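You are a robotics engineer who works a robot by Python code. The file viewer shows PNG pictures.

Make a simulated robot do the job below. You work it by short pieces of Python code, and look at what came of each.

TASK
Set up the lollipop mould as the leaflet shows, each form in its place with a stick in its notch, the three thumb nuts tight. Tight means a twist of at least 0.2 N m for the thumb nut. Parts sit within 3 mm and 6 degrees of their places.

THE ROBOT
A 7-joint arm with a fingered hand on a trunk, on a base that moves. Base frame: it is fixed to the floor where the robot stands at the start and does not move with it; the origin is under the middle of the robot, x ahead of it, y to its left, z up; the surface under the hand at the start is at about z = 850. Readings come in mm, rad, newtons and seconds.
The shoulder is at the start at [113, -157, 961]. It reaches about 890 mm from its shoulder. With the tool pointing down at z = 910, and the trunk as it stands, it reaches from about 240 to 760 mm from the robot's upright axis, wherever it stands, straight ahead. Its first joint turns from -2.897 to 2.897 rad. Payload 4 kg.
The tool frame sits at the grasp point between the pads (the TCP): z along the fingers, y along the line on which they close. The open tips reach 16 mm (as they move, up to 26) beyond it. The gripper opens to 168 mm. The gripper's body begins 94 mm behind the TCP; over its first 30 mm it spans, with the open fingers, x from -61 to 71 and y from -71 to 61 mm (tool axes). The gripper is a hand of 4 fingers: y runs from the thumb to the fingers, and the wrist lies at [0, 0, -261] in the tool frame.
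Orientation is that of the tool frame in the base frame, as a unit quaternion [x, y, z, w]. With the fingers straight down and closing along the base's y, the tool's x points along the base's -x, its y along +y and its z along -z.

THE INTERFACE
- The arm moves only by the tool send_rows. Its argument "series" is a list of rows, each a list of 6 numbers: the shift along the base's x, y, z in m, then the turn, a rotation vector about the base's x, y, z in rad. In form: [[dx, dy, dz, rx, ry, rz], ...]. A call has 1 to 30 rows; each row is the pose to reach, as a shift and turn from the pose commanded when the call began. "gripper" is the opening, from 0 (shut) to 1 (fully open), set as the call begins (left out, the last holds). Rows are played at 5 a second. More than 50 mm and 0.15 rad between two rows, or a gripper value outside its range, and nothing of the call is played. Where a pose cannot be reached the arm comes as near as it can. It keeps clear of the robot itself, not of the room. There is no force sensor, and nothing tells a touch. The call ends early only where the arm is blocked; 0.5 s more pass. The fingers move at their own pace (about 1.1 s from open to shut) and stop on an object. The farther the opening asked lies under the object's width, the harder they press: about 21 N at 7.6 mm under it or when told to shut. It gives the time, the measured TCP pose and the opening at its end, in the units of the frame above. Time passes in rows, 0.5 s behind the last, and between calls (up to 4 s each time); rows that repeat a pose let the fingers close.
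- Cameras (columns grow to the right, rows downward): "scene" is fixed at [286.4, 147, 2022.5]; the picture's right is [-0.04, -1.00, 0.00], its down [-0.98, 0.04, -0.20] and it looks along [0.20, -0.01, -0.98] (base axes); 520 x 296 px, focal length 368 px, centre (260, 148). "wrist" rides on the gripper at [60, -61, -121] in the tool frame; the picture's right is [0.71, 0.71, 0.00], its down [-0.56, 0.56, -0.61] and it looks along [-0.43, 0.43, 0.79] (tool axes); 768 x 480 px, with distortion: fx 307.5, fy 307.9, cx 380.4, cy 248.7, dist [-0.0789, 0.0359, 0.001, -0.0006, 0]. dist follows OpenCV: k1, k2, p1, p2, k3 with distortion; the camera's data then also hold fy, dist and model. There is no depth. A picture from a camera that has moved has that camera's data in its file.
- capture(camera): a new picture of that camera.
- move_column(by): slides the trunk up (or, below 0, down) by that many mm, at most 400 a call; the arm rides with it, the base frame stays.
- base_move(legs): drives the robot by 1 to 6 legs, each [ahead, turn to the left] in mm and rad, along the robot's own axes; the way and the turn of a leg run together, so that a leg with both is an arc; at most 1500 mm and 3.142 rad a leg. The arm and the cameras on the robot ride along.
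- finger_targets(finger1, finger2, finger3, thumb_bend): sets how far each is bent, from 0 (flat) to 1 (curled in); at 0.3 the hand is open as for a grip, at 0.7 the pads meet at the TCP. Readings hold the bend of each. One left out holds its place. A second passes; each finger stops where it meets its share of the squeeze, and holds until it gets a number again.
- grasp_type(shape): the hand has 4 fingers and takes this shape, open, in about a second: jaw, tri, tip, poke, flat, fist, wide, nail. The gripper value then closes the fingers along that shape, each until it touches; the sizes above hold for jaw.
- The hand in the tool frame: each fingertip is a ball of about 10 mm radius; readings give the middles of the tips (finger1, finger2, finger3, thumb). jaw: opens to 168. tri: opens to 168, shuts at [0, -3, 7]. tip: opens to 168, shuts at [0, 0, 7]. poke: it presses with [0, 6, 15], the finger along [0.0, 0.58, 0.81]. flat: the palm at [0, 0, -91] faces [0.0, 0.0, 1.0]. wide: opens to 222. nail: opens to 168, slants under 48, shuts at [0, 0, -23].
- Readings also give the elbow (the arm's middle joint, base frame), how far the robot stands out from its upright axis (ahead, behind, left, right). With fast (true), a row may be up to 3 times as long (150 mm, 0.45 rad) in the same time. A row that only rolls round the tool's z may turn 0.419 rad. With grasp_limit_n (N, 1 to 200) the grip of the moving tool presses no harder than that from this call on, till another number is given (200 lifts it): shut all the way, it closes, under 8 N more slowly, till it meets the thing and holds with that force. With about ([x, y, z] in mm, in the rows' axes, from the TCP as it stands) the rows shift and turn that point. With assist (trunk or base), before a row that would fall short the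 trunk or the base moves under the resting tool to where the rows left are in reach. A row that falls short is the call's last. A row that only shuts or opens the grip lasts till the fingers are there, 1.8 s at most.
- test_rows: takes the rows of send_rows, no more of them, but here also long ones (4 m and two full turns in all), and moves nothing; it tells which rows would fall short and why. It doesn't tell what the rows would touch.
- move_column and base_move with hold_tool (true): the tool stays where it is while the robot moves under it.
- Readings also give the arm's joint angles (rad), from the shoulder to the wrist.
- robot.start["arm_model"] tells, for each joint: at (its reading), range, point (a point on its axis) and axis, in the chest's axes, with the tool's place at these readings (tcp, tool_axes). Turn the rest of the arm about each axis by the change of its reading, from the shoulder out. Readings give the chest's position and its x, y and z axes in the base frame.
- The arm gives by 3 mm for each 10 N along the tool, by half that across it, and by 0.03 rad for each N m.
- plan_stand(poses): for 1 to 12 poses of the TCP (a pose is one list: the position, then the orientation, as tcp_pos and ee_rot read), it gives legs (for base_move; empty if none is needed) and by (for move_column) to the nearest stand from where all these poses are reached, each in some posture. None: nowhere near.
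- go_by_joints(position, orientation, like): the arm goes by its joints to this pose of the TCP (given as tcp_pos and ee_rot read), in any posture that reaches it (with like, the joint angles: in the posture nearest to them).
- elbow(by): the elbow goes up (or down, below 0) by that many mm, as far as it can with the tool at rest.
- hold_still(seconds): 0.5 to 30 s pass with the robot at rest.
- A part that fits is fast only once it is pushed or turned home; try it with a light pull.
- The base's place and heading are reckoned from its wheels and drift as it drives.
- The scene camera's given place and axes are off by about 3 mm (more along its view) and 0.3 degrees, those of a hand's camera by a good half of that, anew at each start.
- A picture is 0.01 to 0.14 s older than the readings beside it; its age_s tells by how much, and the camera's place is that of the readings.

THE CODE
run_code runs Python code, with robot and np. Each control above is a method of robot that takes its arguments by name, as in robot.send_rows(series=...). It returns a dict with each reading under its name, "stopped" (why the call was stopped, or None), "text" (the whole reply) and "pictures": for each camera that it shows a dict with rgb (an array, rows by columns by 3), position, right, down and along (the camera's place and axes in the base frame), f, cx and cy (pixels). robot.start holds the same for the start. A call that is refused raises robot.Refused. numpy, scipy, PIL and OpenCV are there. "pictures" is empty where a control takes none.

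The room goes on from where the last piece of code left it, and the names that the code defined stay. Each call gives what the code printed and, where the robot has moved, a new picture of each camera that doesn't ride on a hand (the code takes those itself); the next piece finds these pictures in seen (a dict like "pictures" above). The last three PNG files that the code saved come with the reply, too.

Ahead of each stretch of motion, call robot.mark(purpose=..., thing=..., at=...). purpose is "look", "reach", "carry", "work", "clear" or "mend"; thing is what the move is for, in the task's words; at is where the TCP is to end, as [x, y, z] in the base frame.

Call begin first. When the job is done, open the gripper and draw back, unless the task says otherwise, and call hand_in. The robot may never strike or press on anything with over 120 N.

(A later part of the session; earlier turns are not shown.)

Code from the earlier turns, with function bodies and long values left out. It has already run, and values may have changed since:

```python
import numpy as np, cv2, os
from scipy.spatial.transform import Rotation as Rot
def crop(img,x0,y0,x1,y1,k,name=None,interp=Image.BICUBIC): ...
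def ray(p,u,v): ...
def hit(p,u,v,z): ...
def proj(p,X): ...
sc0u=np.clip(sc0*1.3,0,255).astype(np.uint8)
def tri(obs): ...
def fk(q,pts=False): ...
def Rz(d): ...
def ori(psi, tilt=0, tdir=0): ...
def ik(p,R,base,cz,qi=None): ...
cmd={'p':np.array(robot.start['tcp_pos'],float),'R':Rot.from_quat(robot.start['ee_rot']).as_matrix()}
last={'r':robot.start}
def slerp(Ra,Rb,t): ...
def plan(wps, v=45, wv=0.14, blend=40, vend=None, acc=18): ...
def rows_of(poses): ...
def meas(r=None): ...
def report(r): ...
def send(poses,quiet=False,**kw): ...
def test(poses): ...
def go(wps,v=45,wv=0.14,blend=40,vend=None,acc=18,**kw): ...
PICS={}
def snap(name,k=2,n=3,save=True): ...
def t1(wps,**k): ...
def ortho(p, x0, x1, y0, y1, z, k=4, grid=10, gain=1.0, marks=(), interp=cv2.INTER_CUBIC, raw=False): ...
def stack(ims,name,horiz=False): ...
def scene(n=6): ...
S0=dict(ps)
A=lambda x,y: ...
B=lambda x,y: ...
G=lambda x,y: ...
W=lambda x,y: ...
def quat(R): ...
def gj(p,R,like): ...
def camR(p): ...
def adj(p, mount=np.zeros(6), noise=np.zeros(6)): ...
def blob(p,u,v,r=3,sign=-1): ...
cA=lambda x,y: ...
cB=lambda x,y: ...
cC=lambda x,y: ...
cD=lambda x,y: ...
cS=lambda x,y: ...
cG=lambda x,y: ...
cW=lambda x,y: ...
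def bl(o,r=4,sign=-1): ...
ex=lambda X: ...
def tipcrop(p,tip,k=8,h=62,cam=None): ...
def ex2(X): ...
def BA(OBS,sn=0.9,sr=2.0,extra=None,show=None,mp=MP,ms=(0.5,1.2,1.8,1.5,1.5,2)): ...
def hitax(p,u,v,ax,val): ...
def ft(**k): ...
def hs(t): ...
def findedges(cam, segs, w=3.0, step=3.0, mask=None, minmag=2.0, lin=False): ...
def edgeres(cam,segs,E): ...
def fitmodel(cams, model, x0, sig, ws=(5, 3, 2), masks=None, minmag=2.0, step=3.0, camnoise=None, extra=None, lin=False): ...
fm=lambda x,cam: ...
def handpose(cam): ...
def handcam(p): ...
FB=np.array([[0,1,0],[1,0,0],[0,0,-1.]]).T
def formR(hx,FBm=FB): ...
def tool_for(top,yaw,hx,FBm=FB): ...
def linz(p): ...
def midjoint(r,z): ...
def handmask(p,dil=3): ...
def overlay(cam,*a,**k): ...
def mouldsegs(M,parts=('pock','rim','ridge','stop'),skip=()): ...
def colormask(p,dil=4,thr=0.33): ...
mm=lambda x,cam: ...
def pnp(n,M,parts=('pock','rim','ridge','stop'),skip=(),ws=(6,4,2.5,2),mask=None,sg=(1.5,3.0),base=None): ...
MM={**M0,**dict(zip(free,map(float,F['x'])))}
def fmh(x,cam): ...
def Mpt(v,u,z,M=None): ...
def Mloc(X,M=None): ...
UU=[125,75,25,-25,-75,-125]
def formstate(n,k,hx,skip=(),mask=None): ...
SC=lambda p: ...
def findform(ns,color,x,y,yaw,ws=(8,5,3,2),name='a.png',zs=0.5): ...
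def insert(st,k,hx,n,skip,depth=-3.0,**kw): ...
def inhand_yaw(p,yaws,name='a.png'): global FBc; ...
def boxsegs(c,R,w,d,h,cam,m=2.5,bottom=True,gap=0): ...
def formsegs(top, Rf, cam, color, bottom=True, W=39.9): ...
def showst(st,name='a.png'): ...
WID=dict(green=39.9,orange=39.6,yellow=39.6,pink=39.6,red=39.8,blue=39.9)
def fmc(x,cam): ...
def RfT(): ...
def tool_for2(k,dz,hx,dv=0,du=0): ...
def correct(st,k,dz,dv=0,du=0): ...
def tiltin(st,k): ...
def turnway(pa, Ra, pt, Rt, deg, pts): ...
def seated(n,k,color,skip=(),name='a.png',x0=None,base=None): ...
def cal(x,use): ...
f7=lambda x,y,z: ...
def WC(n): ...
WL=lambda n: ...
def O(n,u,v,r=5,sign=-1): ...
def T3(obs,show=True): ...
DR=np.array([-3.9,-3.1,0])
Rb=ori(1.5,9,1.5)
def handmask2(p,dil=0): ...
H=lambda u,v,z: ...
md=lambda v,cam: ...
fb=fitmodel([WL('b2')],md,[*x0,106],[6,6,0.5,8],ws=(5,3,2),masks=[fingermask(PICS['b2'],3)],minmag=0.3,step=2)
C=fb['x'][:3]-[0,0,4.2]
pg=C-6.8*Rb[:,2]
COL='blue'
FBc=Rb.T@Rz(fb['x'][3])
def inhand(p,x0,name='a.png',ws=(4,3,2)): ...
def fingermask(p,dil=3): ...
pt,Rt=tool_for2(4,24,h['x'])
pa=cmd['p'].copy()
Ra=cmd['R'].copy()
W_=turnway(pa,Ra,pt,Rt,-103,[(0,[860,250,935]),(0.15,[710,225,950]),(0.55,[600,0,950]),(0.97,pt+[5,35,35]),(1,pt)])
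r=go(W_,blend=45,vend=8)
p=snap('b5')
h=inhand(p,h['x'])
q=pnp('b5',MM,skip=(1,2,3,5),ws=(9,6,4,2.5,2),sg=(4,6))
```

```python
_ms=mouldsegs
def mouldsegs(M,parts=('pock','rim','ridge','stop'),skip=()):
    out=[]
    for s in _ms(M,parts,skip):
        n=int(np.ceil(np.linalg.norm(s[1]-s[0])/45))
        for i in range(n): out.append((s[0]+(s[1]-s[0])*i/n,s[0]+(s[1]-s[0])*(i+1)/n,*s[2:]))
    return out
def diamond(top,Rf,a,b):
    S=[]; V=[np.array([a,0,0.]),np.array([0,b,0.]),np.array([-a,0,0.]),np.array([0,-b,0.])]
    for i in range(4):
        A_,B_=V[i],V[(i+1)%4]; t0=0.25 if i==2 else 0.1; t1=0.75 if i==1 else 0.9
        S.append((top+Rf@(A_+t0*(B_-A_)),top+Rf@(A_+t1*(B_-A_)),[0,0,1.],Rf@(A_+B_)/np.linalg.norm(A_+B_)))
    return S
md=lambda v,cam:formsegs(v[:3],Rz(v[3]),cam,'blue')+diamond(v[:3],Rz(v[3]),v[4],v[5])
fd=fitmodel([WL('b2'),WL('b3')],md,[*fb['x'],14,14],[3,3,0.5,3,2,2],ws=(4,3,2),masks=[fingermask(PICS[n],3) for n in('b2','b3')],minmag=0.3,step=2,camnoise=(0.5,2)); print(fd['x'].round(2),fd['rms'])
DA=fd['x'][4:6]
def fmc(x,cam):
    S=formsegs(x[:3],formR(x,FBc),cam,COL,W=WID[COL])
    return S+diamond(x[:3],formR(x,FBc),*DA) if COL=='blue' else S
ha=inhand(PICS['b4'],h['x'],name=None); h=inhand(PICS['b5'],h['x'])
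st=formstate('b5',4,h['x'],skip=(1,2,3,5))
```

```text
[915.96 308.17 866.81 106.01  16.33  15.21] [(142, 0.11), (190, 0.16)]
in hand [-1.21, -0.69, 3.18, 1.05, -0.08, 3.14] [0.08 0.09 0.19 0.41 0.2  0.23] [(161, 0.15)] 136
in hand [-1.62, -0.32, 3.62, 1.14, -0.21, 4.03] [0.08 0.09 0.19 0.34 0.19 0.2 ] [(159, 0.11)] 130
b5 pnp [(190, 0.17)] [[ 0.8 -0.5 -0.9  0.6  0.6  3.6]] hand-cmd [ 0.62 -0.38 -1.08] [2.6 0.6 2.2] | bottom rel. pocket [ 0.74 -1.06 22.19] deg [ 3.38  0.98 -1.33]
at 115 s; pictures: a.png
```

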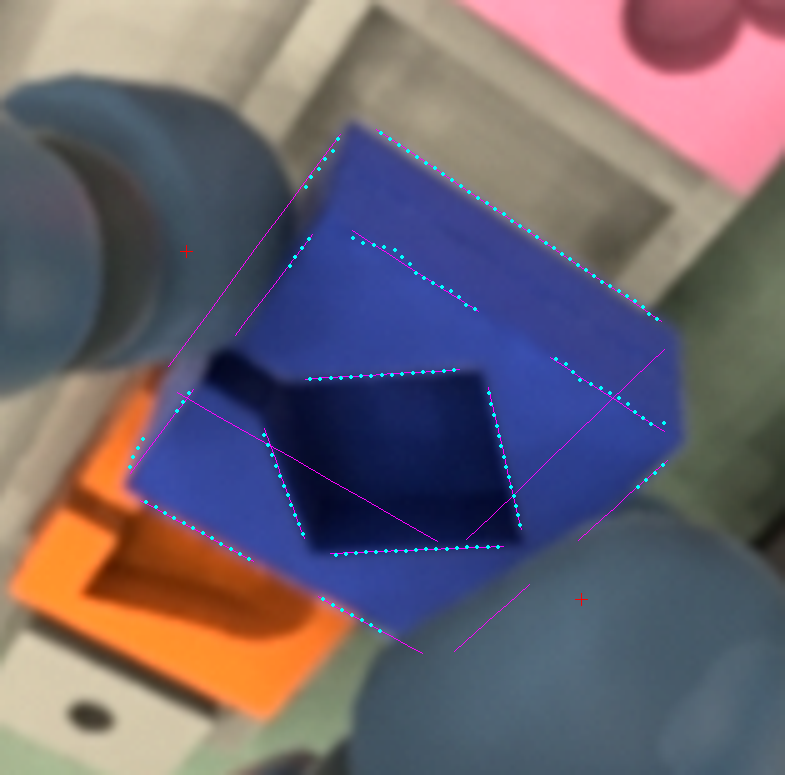

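```python
TIN=Rot.from_rotvec(np.radians([4,0,0])).as_matrix()
hx=h['x'].copy(); hx[:3]=(0.6*h['x']+0.4*ha['x'])[:3]; st=formstate('b5',4,hx,skip=(1,2,3,5))
pt,Rt=correct(st,4,3.0,0,0.2)
r=go([(pt+[0,0,7],Rt),(pt,Rt)],v=10,acc=5,vend=2,blend=4)
p=snap('b6',save=False); h=inhand(p,hx,name=None); st=formstate('b6',4,hx,skip=(1,2,3,5)); showst(st)
```

```text
b5 pnp [(190, 0.17)] [[ 0.8 -0.5 -0.9  0.6  0.6  3.6]] hand-cmd [ 0.62 -0.38 -1.08] [2.6 0.6 2.2] | bottom rel. pocket [ 0.64 -0.85 22.36] deg [ 3.38  0.98 -1.33]
t 116.3 stop None tcp [ 514.2 -287.5  891.6] err [ 0.6  0.4 -0.3] [ 1.6 -4.7  1.9] gap 119.4 q [ 1.12 -0.13  0.61  1.58  0.09  0.88 -0.86] chest [133.2, 236.0, 1095.7]
in hand [-1.64, -0.34, 3.63, 1.27, -0.12, 4.04] [0.08 0.09 0.19 0.35 0.18 0.2 ] [(164, 0.11)] 142
b6 pnp [(205, 0.19)] [[ 0.6 -0.3 -0.1  0.4 -2.5  3. ]] hand-cmd [ 1.33 -0.01 -0.14] [ 1.4 -5.5  4.2] | bottom rel. pocket [0.84 0.54 3.93] deg [ 3.93 -0.34  0.12]
at 116 s; pictures: scene, a.png
```

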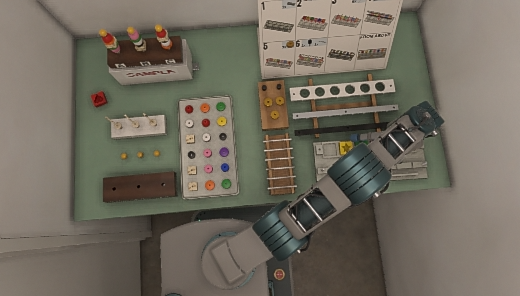

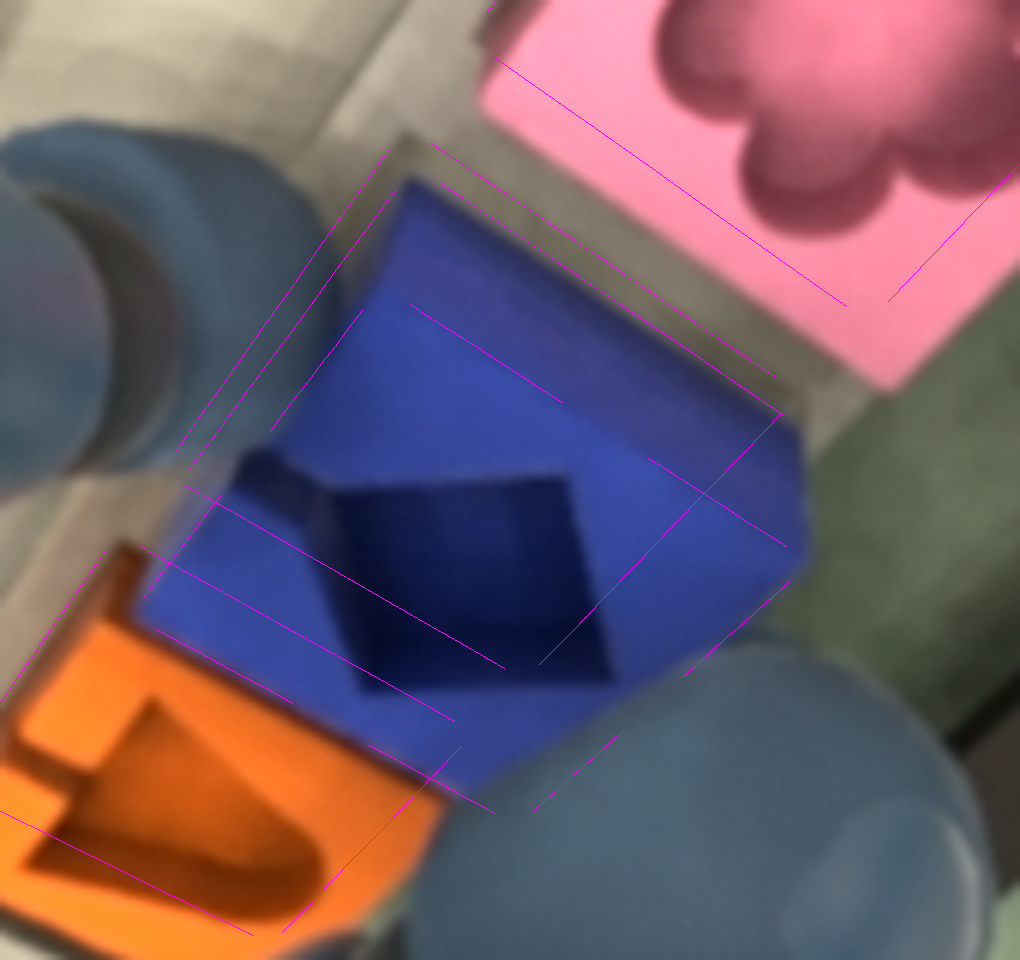

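```python
def seated(n,k,color,skip=(),name='a.png',x0=None,base=None):
    q=pnp(n,MM,skip=skip,base=base); c=q['cams'][0]
    def md(x,cam):
        Rf=Rz(MM['yaw'])@Rot.from_rotvec(np.radians(x[3:6])).as_matrix(); top=Mpt(MM['vp']+x[0],UU[k]+x[1],MM['zrim']+x[2])
        return formsegs(top,Rf,cam,color,bottom=False,W=WID[color])+(diamond(top,Rf,*DA) if color=='blue' else [])
    f=fitmodel([c],md,x0 or [0,0,14,0,0,0],[1.5,1.5,3,4,4,2],ws=(4,3,2),masks=[handmask(PICS[n],0)],minmag=0.3,step=2)
    print(n,color,'top rel. pocket',f['x'].round(2).tolist(),f['rms'],'hand-cmd',(handpose(c)[0]-PICS[n]['cmd'][0]).round(2))
    im=overlay(c,md(f['x'],c),E=f['E'][0],k=6,gain=1.5)
    if name: im.save(name)
    return f,im
seated('b6',4,'blue',skip=(1,2,3,5),x0=[0.8,-0.7,21.7,4,0,0],name=None)
p1,_=correct(st,4,2.6,0.05,0.05); p2,_=correct(st,4,-2.8,0.05,0.05); Rt=cmd['R']
r=send([(p1,Rt),(p1+[0,0,-1.2],Rt),(p1+[0,0,-2.6],Rt),(p1+[0,0,-4.1],Rt),(p2,Rt)]); print(r['fingertips'])
p=snap('b7',save=False); seated('b7',4,'blue',skip=(1,2,3,4,5),x0=[0,-1.2,15,4,0,0]);
```

```text
b6 blue top rel. pocket [0.71, -0.75, 21.76, 4.17, 0.04, -0.07] [(127, 0.12)] hand-cmd [ 1.33 -0.01 -0.14]
t 117.5 stop None tcp [ 513.4 -288.2  884.2] err [ 0.5  0.3 -1. ] [ 1.6 -4.7  1.9] gap 119.4 q [ 1.12 -0.13  0.63  1.59  0.09  0.86 -0.86] chest [133.1, 236.0, 1095.7]
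[[128.8, -0.3, -18.7], [-1.0, 27.5, 7.1], [23.4, 0.0, -52.1], [-0.2, -28.2, 8.0]]
b7 blue top rel. pocket [0.15, -0.81, 14.97, 2.97, 0.5, -0.17] [(128, 0.15)] hand-cmd [ 1.51  0.18 -0.36]
at 117 s; pictures: scene, a.png
```

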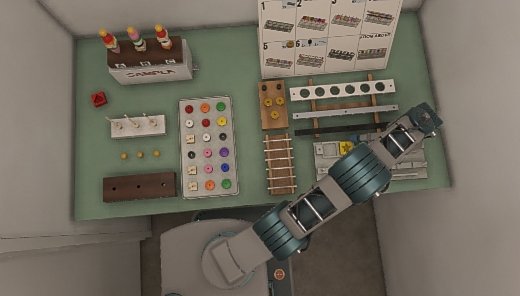

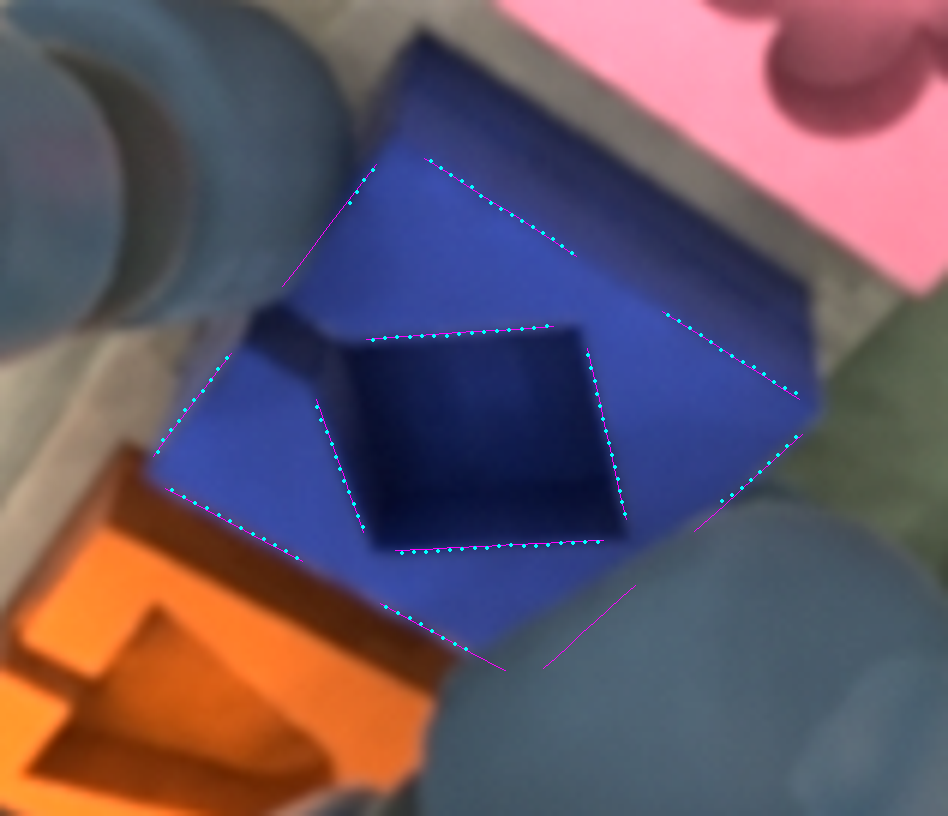

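```python
robot.mark(purpose='clear',thing='blue form',at=(cmd['p']+[0,0,55]).round().tolist())
r=ft(finger2=0.58,thumb_bend=0.58)
p=snap('b8',save=False); f,_=seated('b8',4,'blue',skip=(1,2,3,4,5),x0=[0,0,12.3,0,0,0])
assert f['x'][2]<13.2 and abs(f['x'][3])<2 and abs(f['x'][4])<2
r=go([(cmd['p']+[0,8,40],cmd['R']),(cmd['p']+[0,45,66],slerp(cmd['R'],ori(-90),0.4))],blend=20)
robot.mark(purpose='reach',thing='red form',at=[719,657,870])
r=ft(finger1=0.58)
Rr=ori(-71)
r=go([([540,200,985],ori(-80)),([590,450,992],Rr)],blend=60); print(r['fingertips'])
```

```text
t 118.4 None [0.0, 0.57, 1.0, 0.57] [[128.8, -0.3, -18.7], [-0.1, 37.2, 7.0], [23.4, 0.0, -52.1], [0.9, -36.6, 7.1]] 121.5 fingers [513.4, -288.0, 884.0]
b8 blue top rel. pocket [0.41, -0.2, 11.33, 0.16, 0.99, -0.53] [(142, 0.11)] hand-cmd [ 1.55  0.33 -0.54]
t 119.9 stop None tcp [ 512.6 -242.4  951.3] err [-0.3  1.1  0.1] [4.2 2.2 2.2] gap 121.5 q [ 1.1  -0.15  0.41  1.68  0.07  1.02 -0.88] chest [133.1, 235.9, 1095.7]
t 121.1 None [0.26, 0.57, 1.0, 0.57] [[97.2, -0.5, 6.6], [-0.1, 37.2, 7.0], [23.4, 0.0, -52.1], [0.9, -36.6, 7.1]] 89.9 fingers [512.5, -242.6, 951.2]
t 125.3 stop None tcp [589.5 451.2 992.8] err [-0.5  1.2  0.8] [ 3.7 -5.1 -0.6] gap 37.9 q [-0.14 -0.5  -0.04  2.11 -0.    1.06  0.34] chest [133.2, 236.2, 1095.4]
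[[38.1, 0.1, 7.1], [-0.1, 37.2, 7.0], [23.4, 0.0, -52.1], [0.9, -36.6, 7.1]]
at 125 s; pictures: scene, a.png
```

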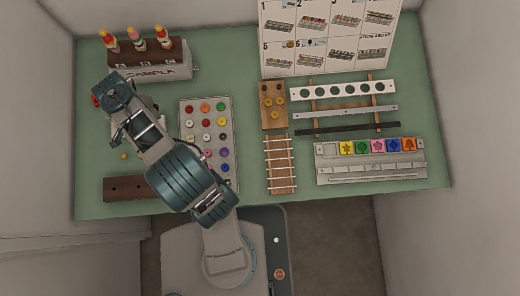

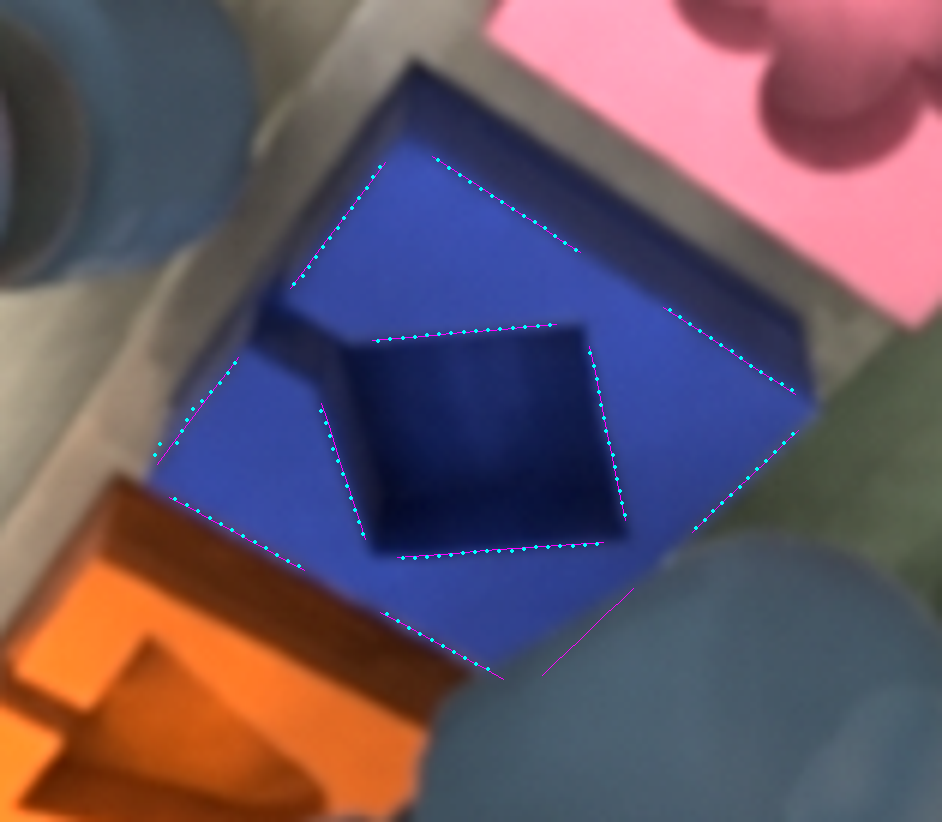

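```python
p=snap('r1')
c=WC('r1'); print(proj(c,[[719,657,867],[601,601,960],[605,545,960],[608,487,960]]).round())
f3=lambda u,v,z:hit(SC(S0),u/3-.5,v/3-.5,z).round(0)
for z in (870,885): print(z,f3(355,377,z),f3(408,373,z),f3(460,368,z))
for z in (950,970,990): print(z,f3(318,353,z),f3(377,346,z),f3(433,342,z))
```

```text
[[651. 175.]
 [678.  94.]
 [555. 151.]
 [451. 198.]]
870 [625. 591. 870.] [626. 534. 870.] [629. 478. 870.]
885 [620. 586. 885.] [622. 529. 885.] [625. 474. 885.]
950 [628. 599. 950.] [633. 539. 950.] [634. 483. 950.]
970 [622. 590. 970.] [626. 532. 970.] [628. 477. 970.]
990 [615. 582. 990.] [620. 525. 990.] [621. 470. 990.]
at 125 s; pictures: r1.png
```

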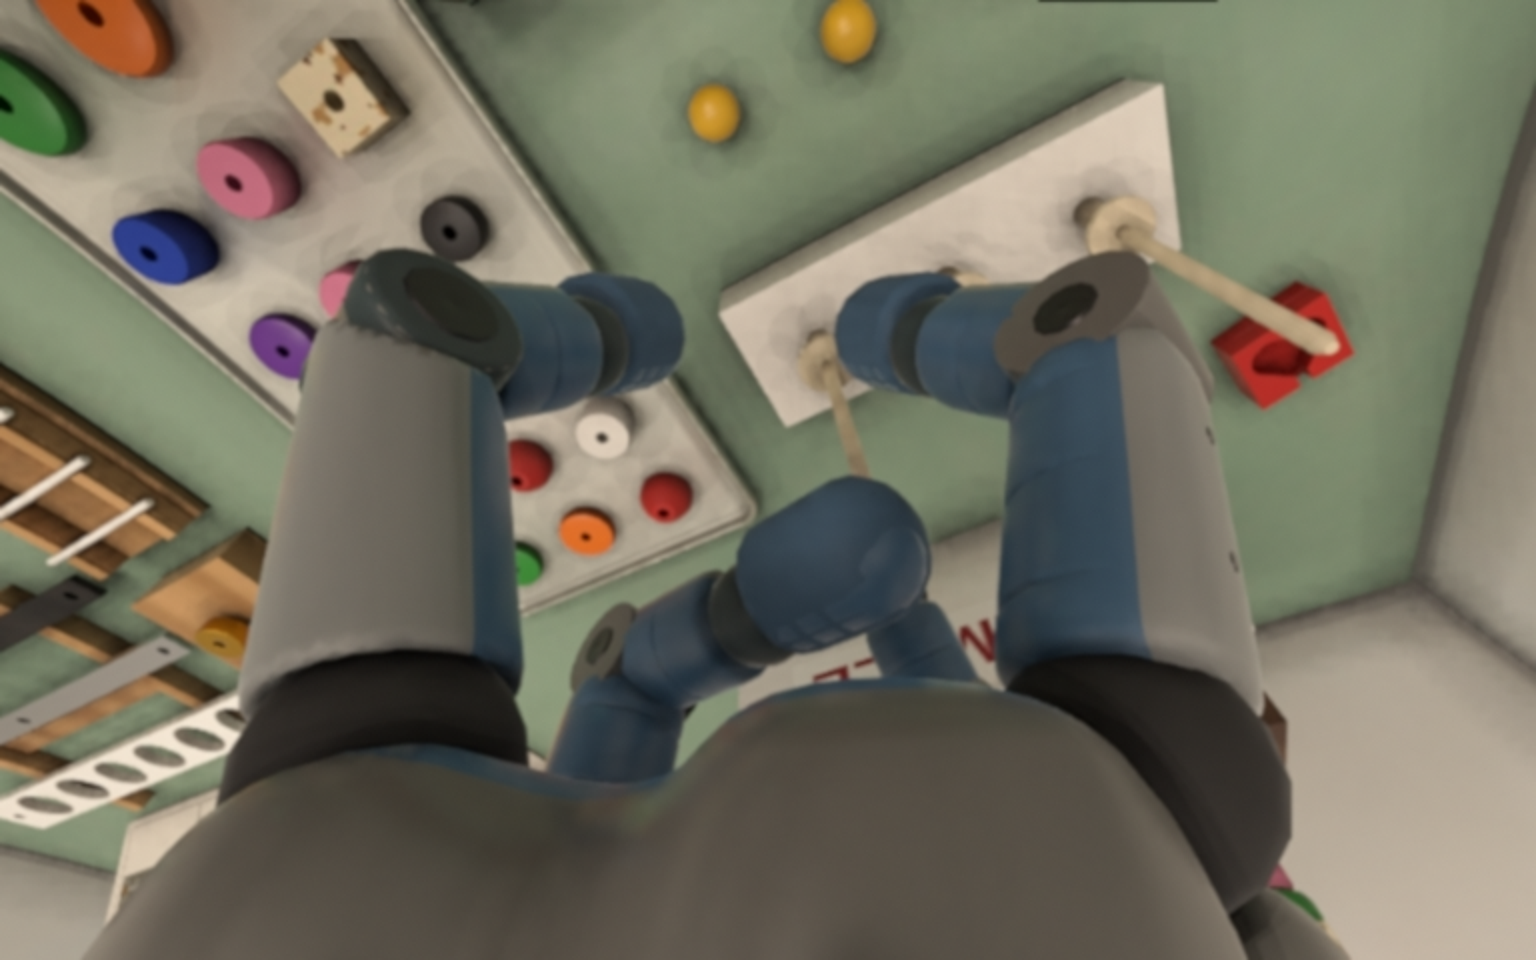

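```python
def SCn(p):
    q=SC(p); q['position']=q['position']+DR+[1.1,-1.1,0]+[2,0,0]; return q
print('top',tri([(c,1330/2,345/2),(SCn(S0),318/3-.5,353/3-.5)]))
print('collar',tri([(c,1124/2,234/2),(SCn(S0),355/3-.5,377/3-.5)]))
print('right collar',tri([(c,826/2,366/2),(SCn(S0),460/3-.5,368/3-.5)]))
H=lambda u,v,z:hit(c,u/2-.5,v/2-.5,z).round(1)
print('red',[H(u,v,867.3) for u,v in [(1213,345),(1325,292),(1354,352),(1264,409)]])
print('table edge',H(1535,85,850),H(1460,350,850),H(1418,580,850))
S4=scene(); stack([crop(np.clip(S4['rgb']*1.4,0,255).astype(np.uint8),80,70,190,160,7),crop(sc0u,80,70,190,160,7)],'a.png',True)
```

```text
top (array([613.1, 574.1, 995.8]), [array([ 2.7, -1.6]), array([ 0.3, -0.2])])
collar (array([611.6, 570.8, 911.6]), [array([ 0.6, -0.3]), array([ 0.1, -0. ])])
right collar (array([618.9, 465.2, 900.9]), [array([0.2, 0.2]), array([0. , 0.1])])
red [array([697.9, 619.7, 867.3]), array([692.7, 663.6, 867.3]), array([729.1, 677.8, 867.3]), array([743.8, 641.6, 867.3])]
table edge [652.3 731.  850. ] [764.8 735.4 850. ] [942.7 746.8 850. ]
at 125 s; pictures: a.png
```

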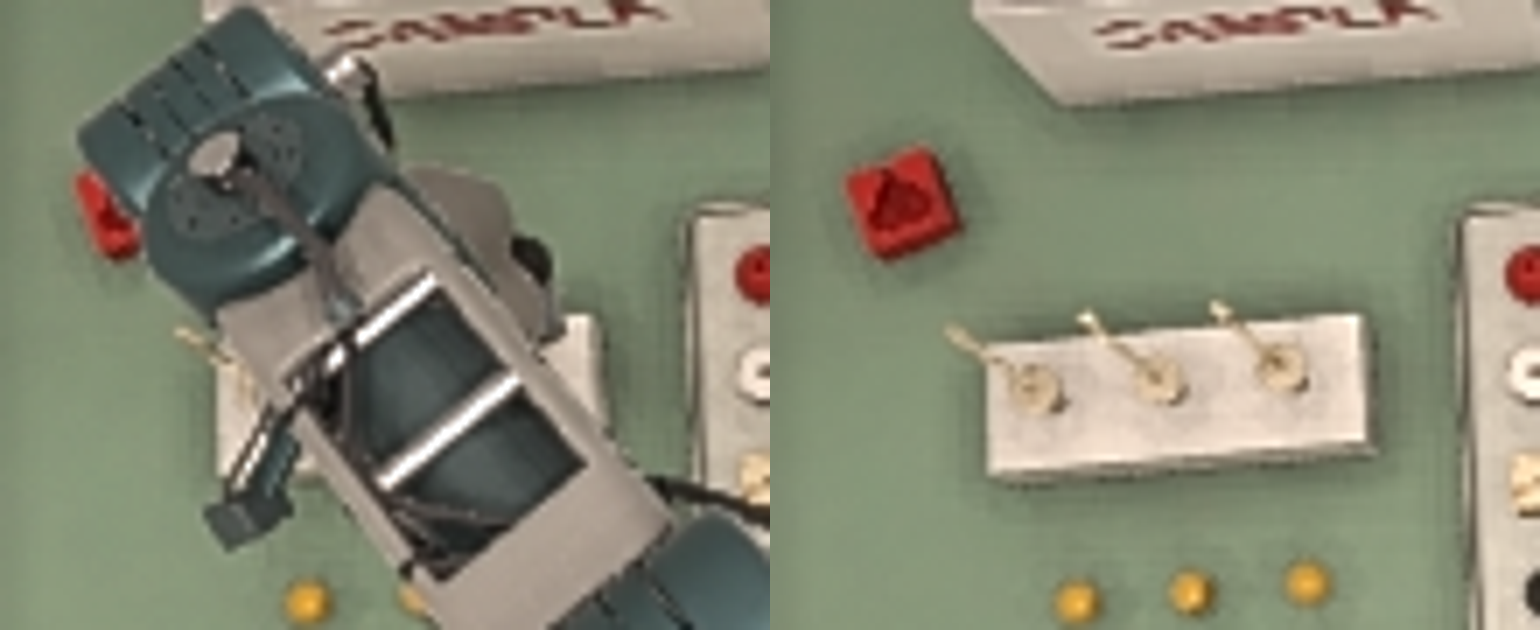

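```python
tp,tR=meas(); print((tp+np.array(p['tips'])@tR.T).round(1))
Sn=SCn(S0)
for z in (905,911.6): print(z,[hit(Sn,80+u/7-.5,70+v/7-.5,z).round(1) for u,v in [(268,388),(391,380),(513,366)]])
print([hit(Sn,80+u/7-.5,70+v/7-.5,996).round(1) for u,v in [(183,331),(313,316),(446,305)]])
print('stand scene',[hit(Sn,80+u/7-.5,70+v/7-.5,880).round(1) for u,v in [(216,345),(219,474),(597,452),(592,314)]])
print('stand wrist',[H(u,v,880) for u,v in [(1180,248),(1163,84),(720,313),(787,428)]])
X=hit(Sn,80+513/7-.5,70+366/7-.5,911.6)
overlay(c,[(np.r_[X[:2],880],np.r_[X[:2],996])],box=(350,130,500,330),k=5,gain=1.6,pts=[X]).save('a.png')
stack([crop(np.clip(S4['rgb']*1.4,0,255).astype(np.uint8),100,105,180,150,10),crop(sc0u,100,105,180,150,10)],'b.png',True)
```

```text
[[ 577.2  487.3  985.8]
 [ 624.7  463.2  986. ]
 [ 581.6  473.1 1044.9]
 [ 554.6  440.2  985.5]]
905 [array([614.3, 573.9, 905. ]), array([615.4, 518.9, 905. ]), array([619.2, 464.3, 905. ])]
911.6 [array([612.4, 571.3, 911.6]), array([613.4, 516.7, 911.6]), array([617.3, 462.4, 911.6])]
[array([613.8, 574.6, 996. ]), array([617.6, 521. , 996. ]), array([619.7, 466.1, 996. ])]
stand scene [array([643.3, 608. , 880. ]), array([582.1, 604.6, 880. ]), array([584.1, 432.9, 880. ]), array([649.8, 435.4, 880. ])]
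stand wrist [array([640.5, 602.3, 880. ]), array([582.6, 600.4, 880. ]), array([589.2, 434.1, 880. ]), array([648.4, 435.9, 880. ])]
at 125 s; pictures: a.png, b.png
```

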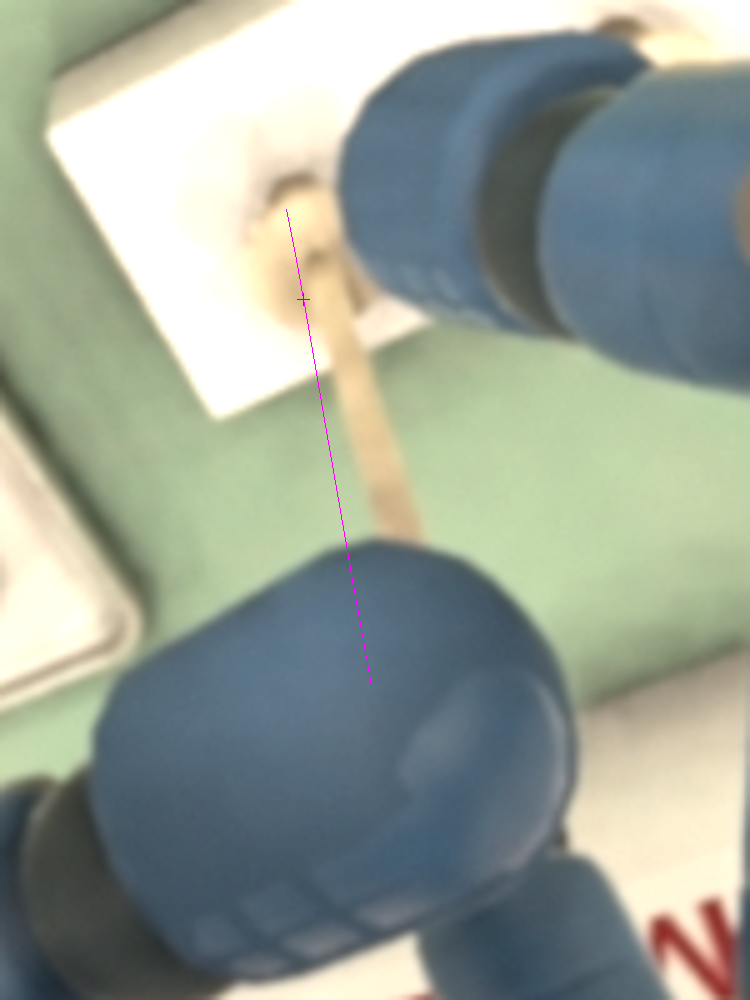

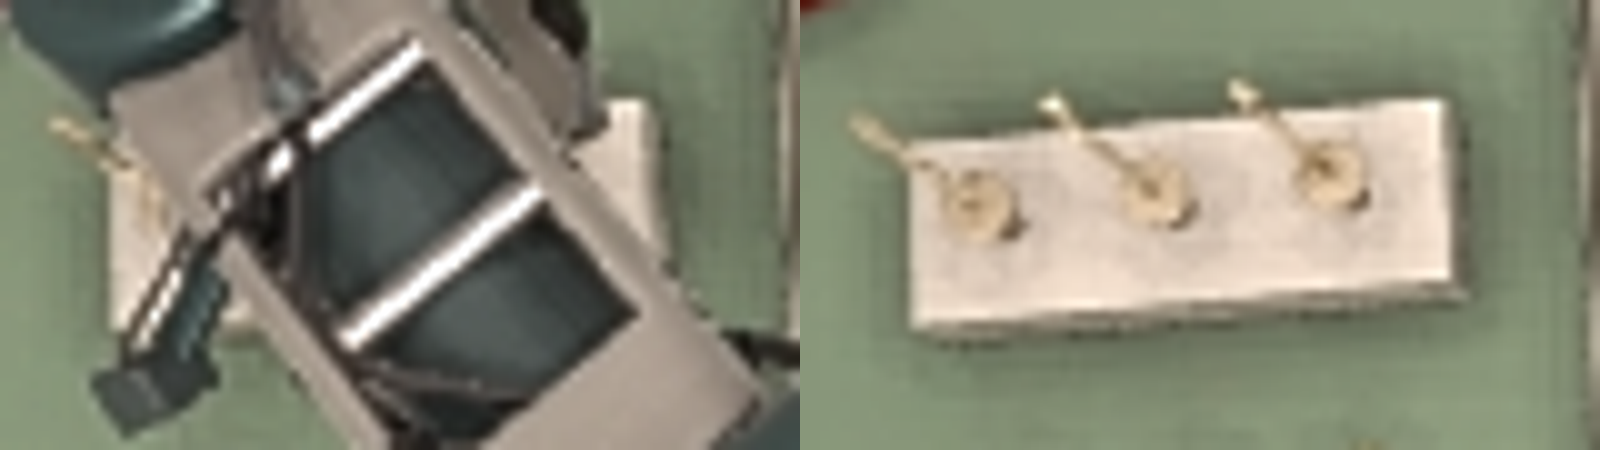

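```python
robot.mark(purpose='mend',thing='skewer beside the red form',at=[590,428,1030])
pa=cmd['p'].copy()
r=go([(pa+[-1,-22,0],Rr),(pa+[0,-24,38],Rr)],v=14,acc=3,vend=8,blend=5)
p=snap('r2'); c=WC('r2')
overlay(c,[(np.r_[618.5,464.5,880],np.r_[619.5,466,996]),(np.r_[613.5,517,880],np.r_[617,521,996]),(np.r_[612,571,880],np.r_[613.5,574.5,996])],box=(330,60,730,330),k=3,gain=1.4).save('a.png')
```

```text
t 126.9 stop None tcp [ 590.3  426.5 1029.6] err [ 0.3  0.5 -0.4] [ 6.5 -4.6 -0.6] gap 37.9 q [-0.1  -0.49 -0.13  2.07 -0.01  1.2   0.3 ] chest [133.2, 236.3, 1095.4]
at 127 s; pictures: scene, r2.png, a.png
```

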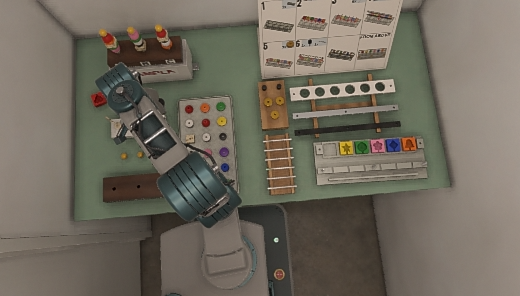

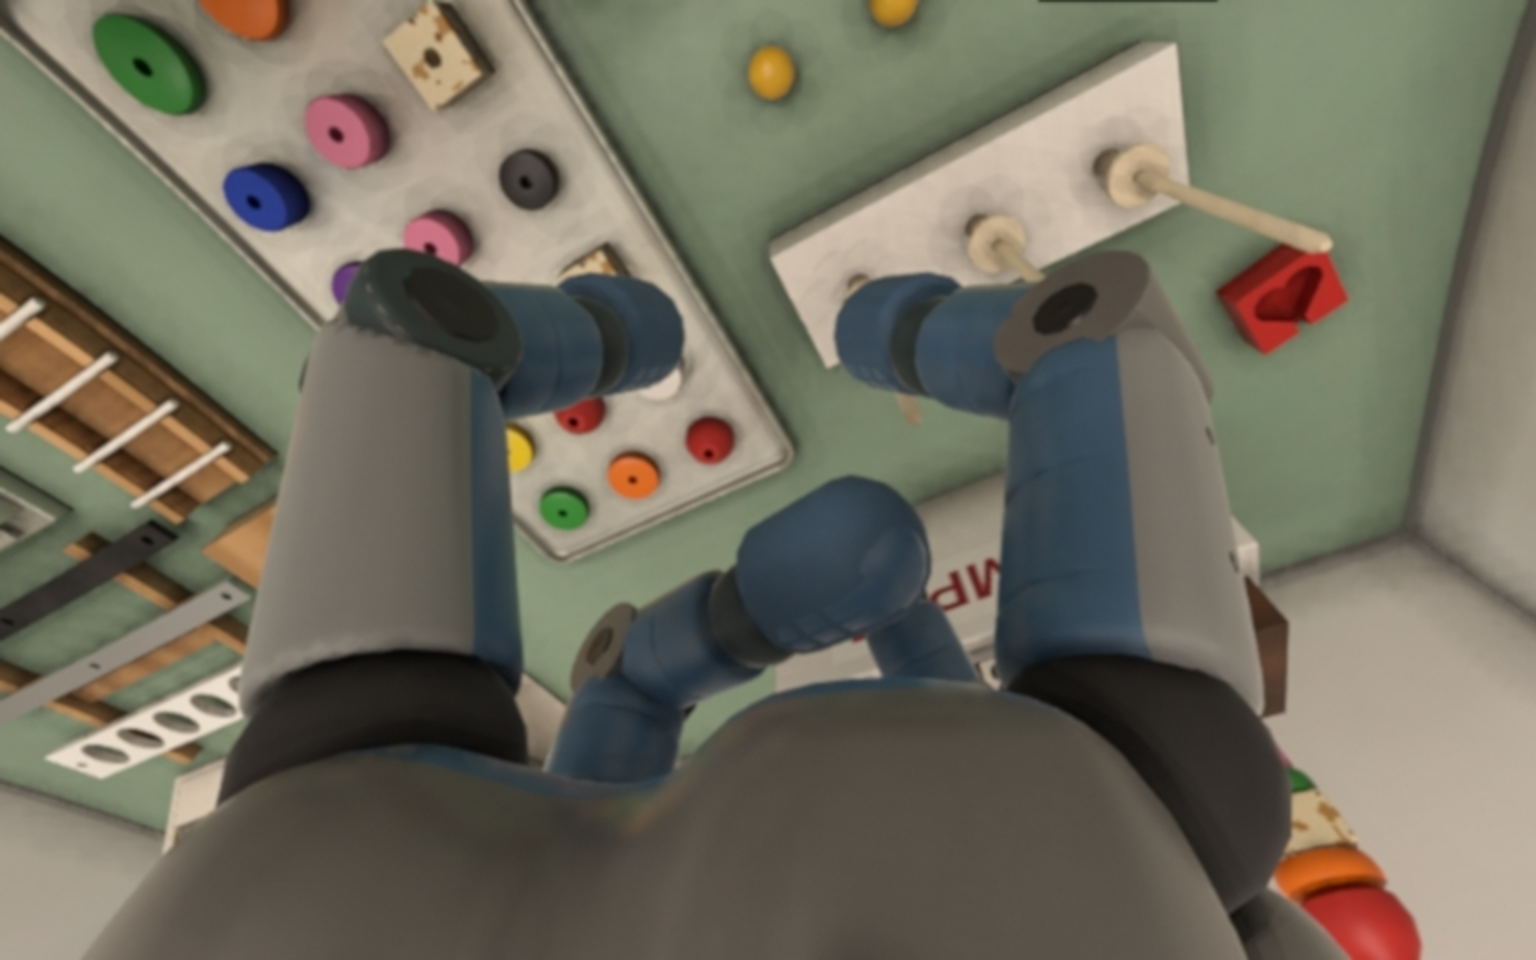

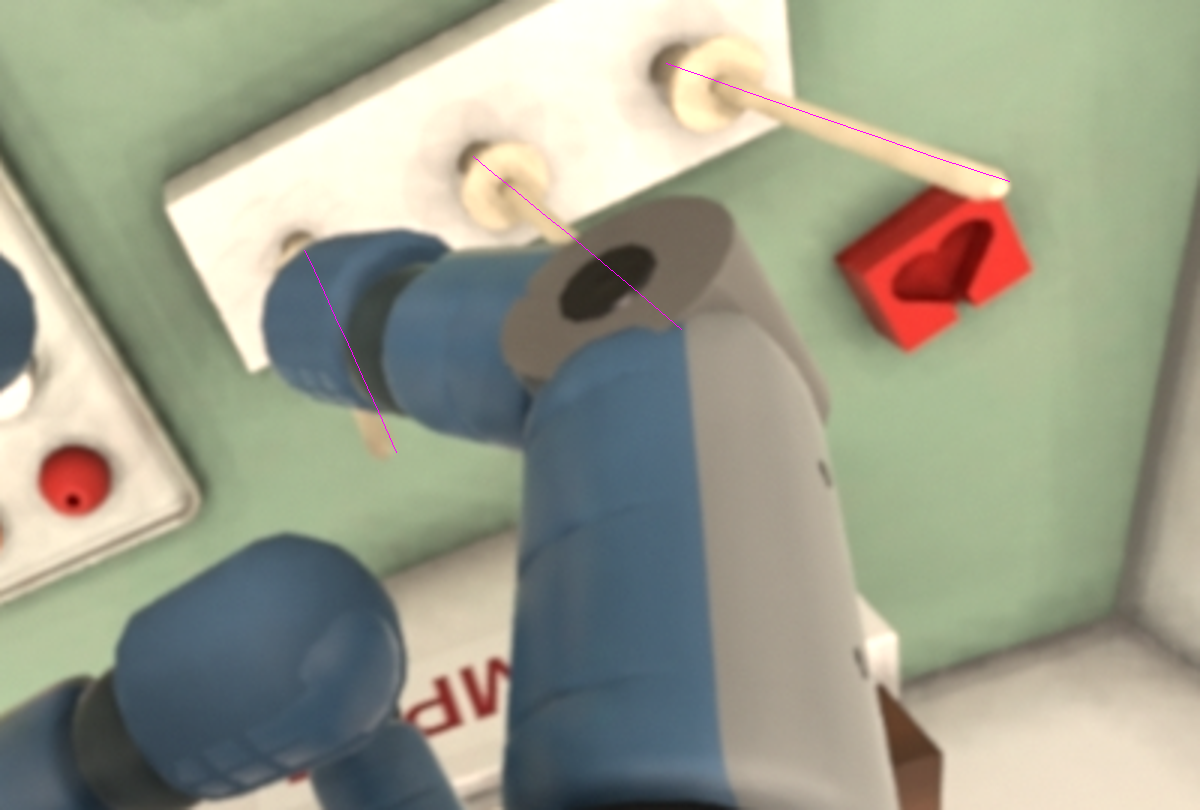

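```python
fr=findform(['r1','r2'],'red',718.2,652.6,201,ws=(5,4,3,2),name=None)
Rr=ori(fr['x'][3]-180-90); ph=np.array([fr['x'][0]-1,fr['x'][1]-3,912])
robot.mark(purpose='reach',thing='red form',at=[719,653,870])
r=go([([660,560,1032],Rr),([698,622,1015],Rr),(ph+[-3,-3,35],Rr),(ph,Rr)],blend=30,v=36,vend=8)
p=snap('r3')
fr=findform(['r1','r2','r3'],'red',*fr['x'][[0,1,3]],ws=(5,4,3,2)); print(handpose(fr['cams'][-1])[0]-cmd['p'])
```

```text
red [719.78 653.53 867.34 201.15] [0.84 0.84 0.44 0.24] [(85, 0.12), (84, 0.09)]
t 129.9 stop None tcp [718.  649.7 911.6] err [-0.8 -0.8 -0.4] [ 0.5 -2.8 -6.6] gap 37.9 q [-0.44 -0.26  0.87  1.06  0.    1.22  0.36] chest [133.2, 236.3, 1095.4]
red [720.15 653.9  867.01 201.15] [0.63 0.63 0.4  0.16] [(85, 0.12), (84, 0.08), (118, 0.18)]
[-0.7987723  -0.650248    0.96332893]
at 130 s; pictures: scene, r3.png, a.png
```

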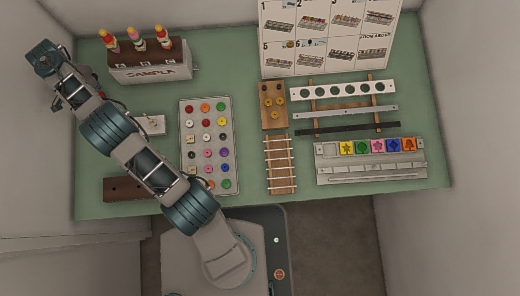

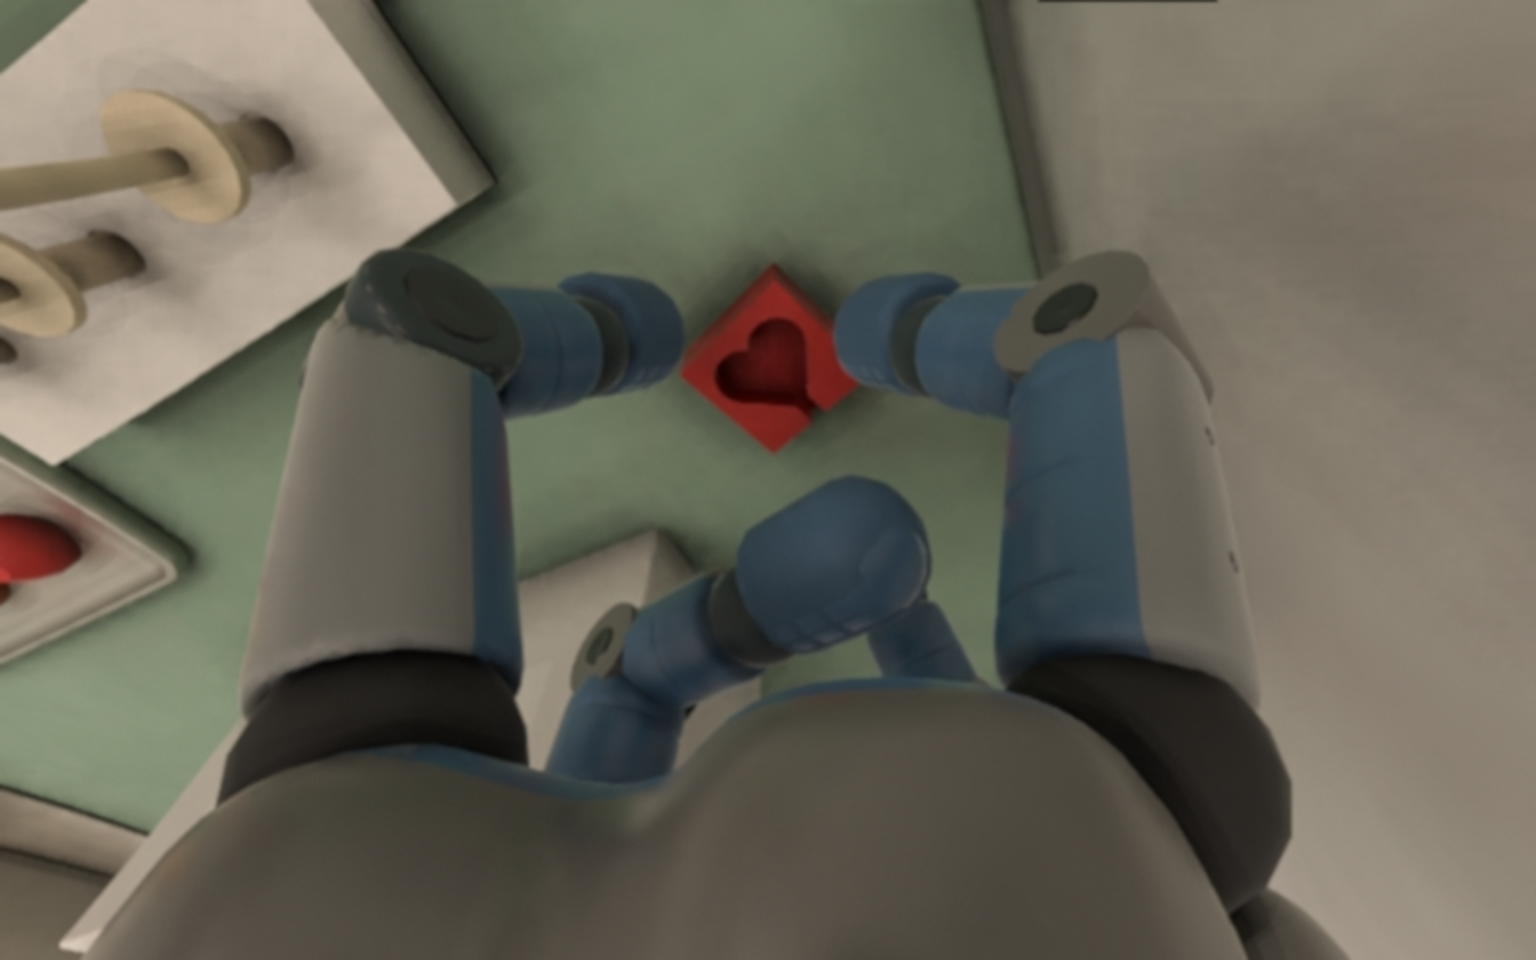

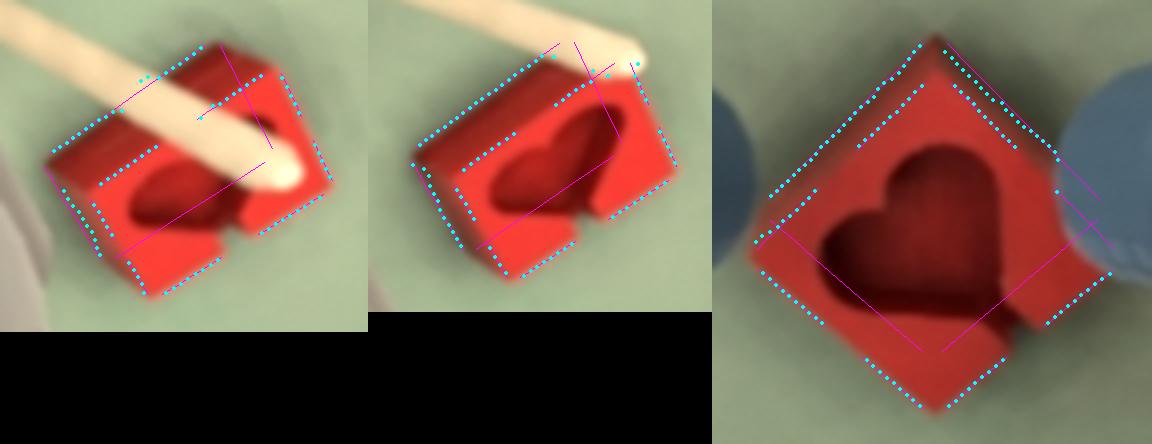

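```python
pg=np.array([720.9,653.7,869.3])
r=go([(pg+[0,0,18],Rr),(pg,Rr)],v=16,acc=8,vend=3,blend=10)
COL='red'; FBc=Rz(180)@FB
p=snap('r4',save=False); h=inhand(p,[0,0,3,0,0,0],name=None)
assert abs(h['x'][0])<2.5 and abs(h['x'][1])<3 and 1<h['x'][2]<5.2
r=ft(finger2=0.64,thumb_bend=0.617)
robot.mark(purpose='carry',thing='red form',at=[510,-89,905])
r=go([(cmd['p']+[-1,-2,32],Rr)],v=16,acc=5,vend=10); print(r['fingertips'])
p=snap('r5',save=False); h=inhand(p,[0,0,3,0.5,0,0],ws=(6,4,3,2))
```

```text
t 131.5 stop None tcp [720.6 654.9 869.5] err [-0.3  1.2  0.2] [ 0.   0.  -3.8] gap 37.9 q [-0.44 -0.26  0.95  1.06  0.    1.13  0.36] chest [133.2, 236.4, 1095.4]
in hand [0.61, -0.35, 2.72, -0.51, -0.7, -0.23] [0.08 0.08 0.21 0.21 0.21 0.14] [(141, 0.13)] 110
t 132.8 None [0.57, 0.63, 1.0, 0.6] [[38.1, 0.1, 7.1], [1.0, 24.0, 7.7], [23.4, 0.0, -52.1], [-1.0, -30.3, 6.6]] 33.4 fingers [720.5, 654.7, 869.6]
t 133.9 stop None tcp [719.9 652.4 900.5] err [ 0.   0.7 -0.8] [ 0.5 -2.8 -3.8] gap 33.0 q [-0.44 -0.26  0.89  1.05  0.    1.19  0.36] chest [133.2, 236.4, 1095.4]
[[38.1, 0.1, 7.1], [1.0, 24.0, 7.7], [23.4, 0.0, -52.1], [-0.3, -29.9, 7.3]]
in hand [1.18, 2.52, 1.53, 0.89, -0.21, -0.27] [0.09 0.09 0.22 0.28 0.2  0.18] [(123, 0.16)] 98
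at 134 s; pictures: scene, a.png
```

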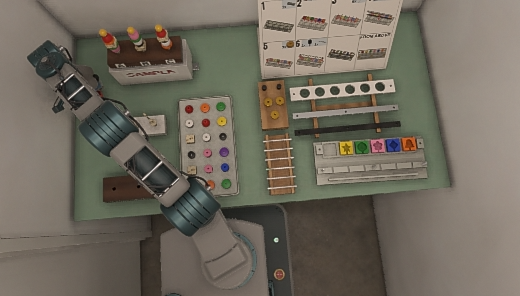

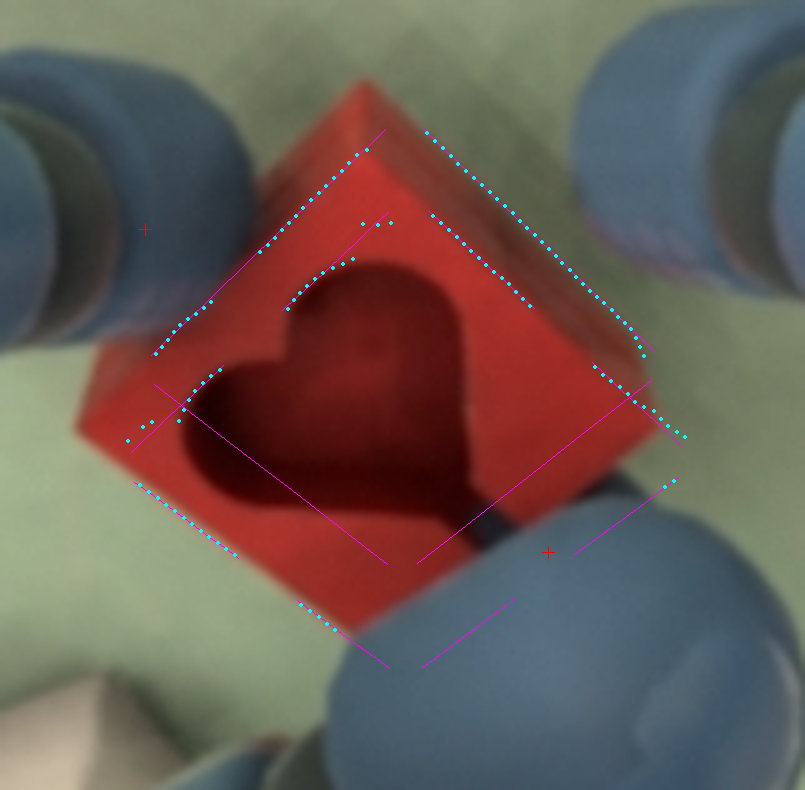

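```python
import inspect
h=inhand(PICS['r5'],[0.8,-3,2.7,0,0,0])
hx=h['x'].copy()
print(TIN)
TIN=np.eye(3)
pt,Rt=tool_for2(0,20,hx)
print(pt,Rt.round(3))
print(last['r']['text'])
```

```text
in hand [1.12, -2.8, 1.55, 0.38, -0.2, -0.41] [0.08 0.08 0.19 0.3  0.19 0.18] [(122, 0.13)] 110
[[ 1.          0.          0.        ]
 [ 0.          0.99756405 -0.06975647]
 [ 0.          0.06975647  0.99756405]]
[507.73646076 -87.84138644 906.1541033 ] [[ 0.007 -1.    -0.007]
 [-1.    -0.007 -0.004]
 [ 0.004  0.007 -1.   ]]
time: 133.9
tcp_pos: [719.9, 652.4, 900.5]
ee_rot: [0.567, 0.824, 0.001, 0.001]
finger_gap: 33.0
shape: fingers
bend: [0.57, 0.63, 1.0, 0.6]
fingertips: [[38.1, 0.1, 7.1], [1.0, 24.0, 7.7], [23.4, 0.0, -52.1], [-0.3, -29.9, 7.3]]
joint angles: [-0.442, -0.26, 0.89, 1.054, 0.003, 1.194, 0.363]
elbow: [510.9, 466.2, 1232.4]
joints allow a turn about the tool's z of: [2.793, -4.363]
trunk travel left (down, up): [-580.0, 10.0]
robot x, y, heading: [131.7, 236.6, 0.026]
stands out: [670.0, 261.0, 478.0, 267.0]
chest position: [133.2, 236.4, 1095.4]
chest axes: [[0.9995, 0.0305, 0.0], [-0.0305, 0.9995, -0.0002], [0.0, 0.0002, 1.0]]
at 134 s; pictures: a.png
```

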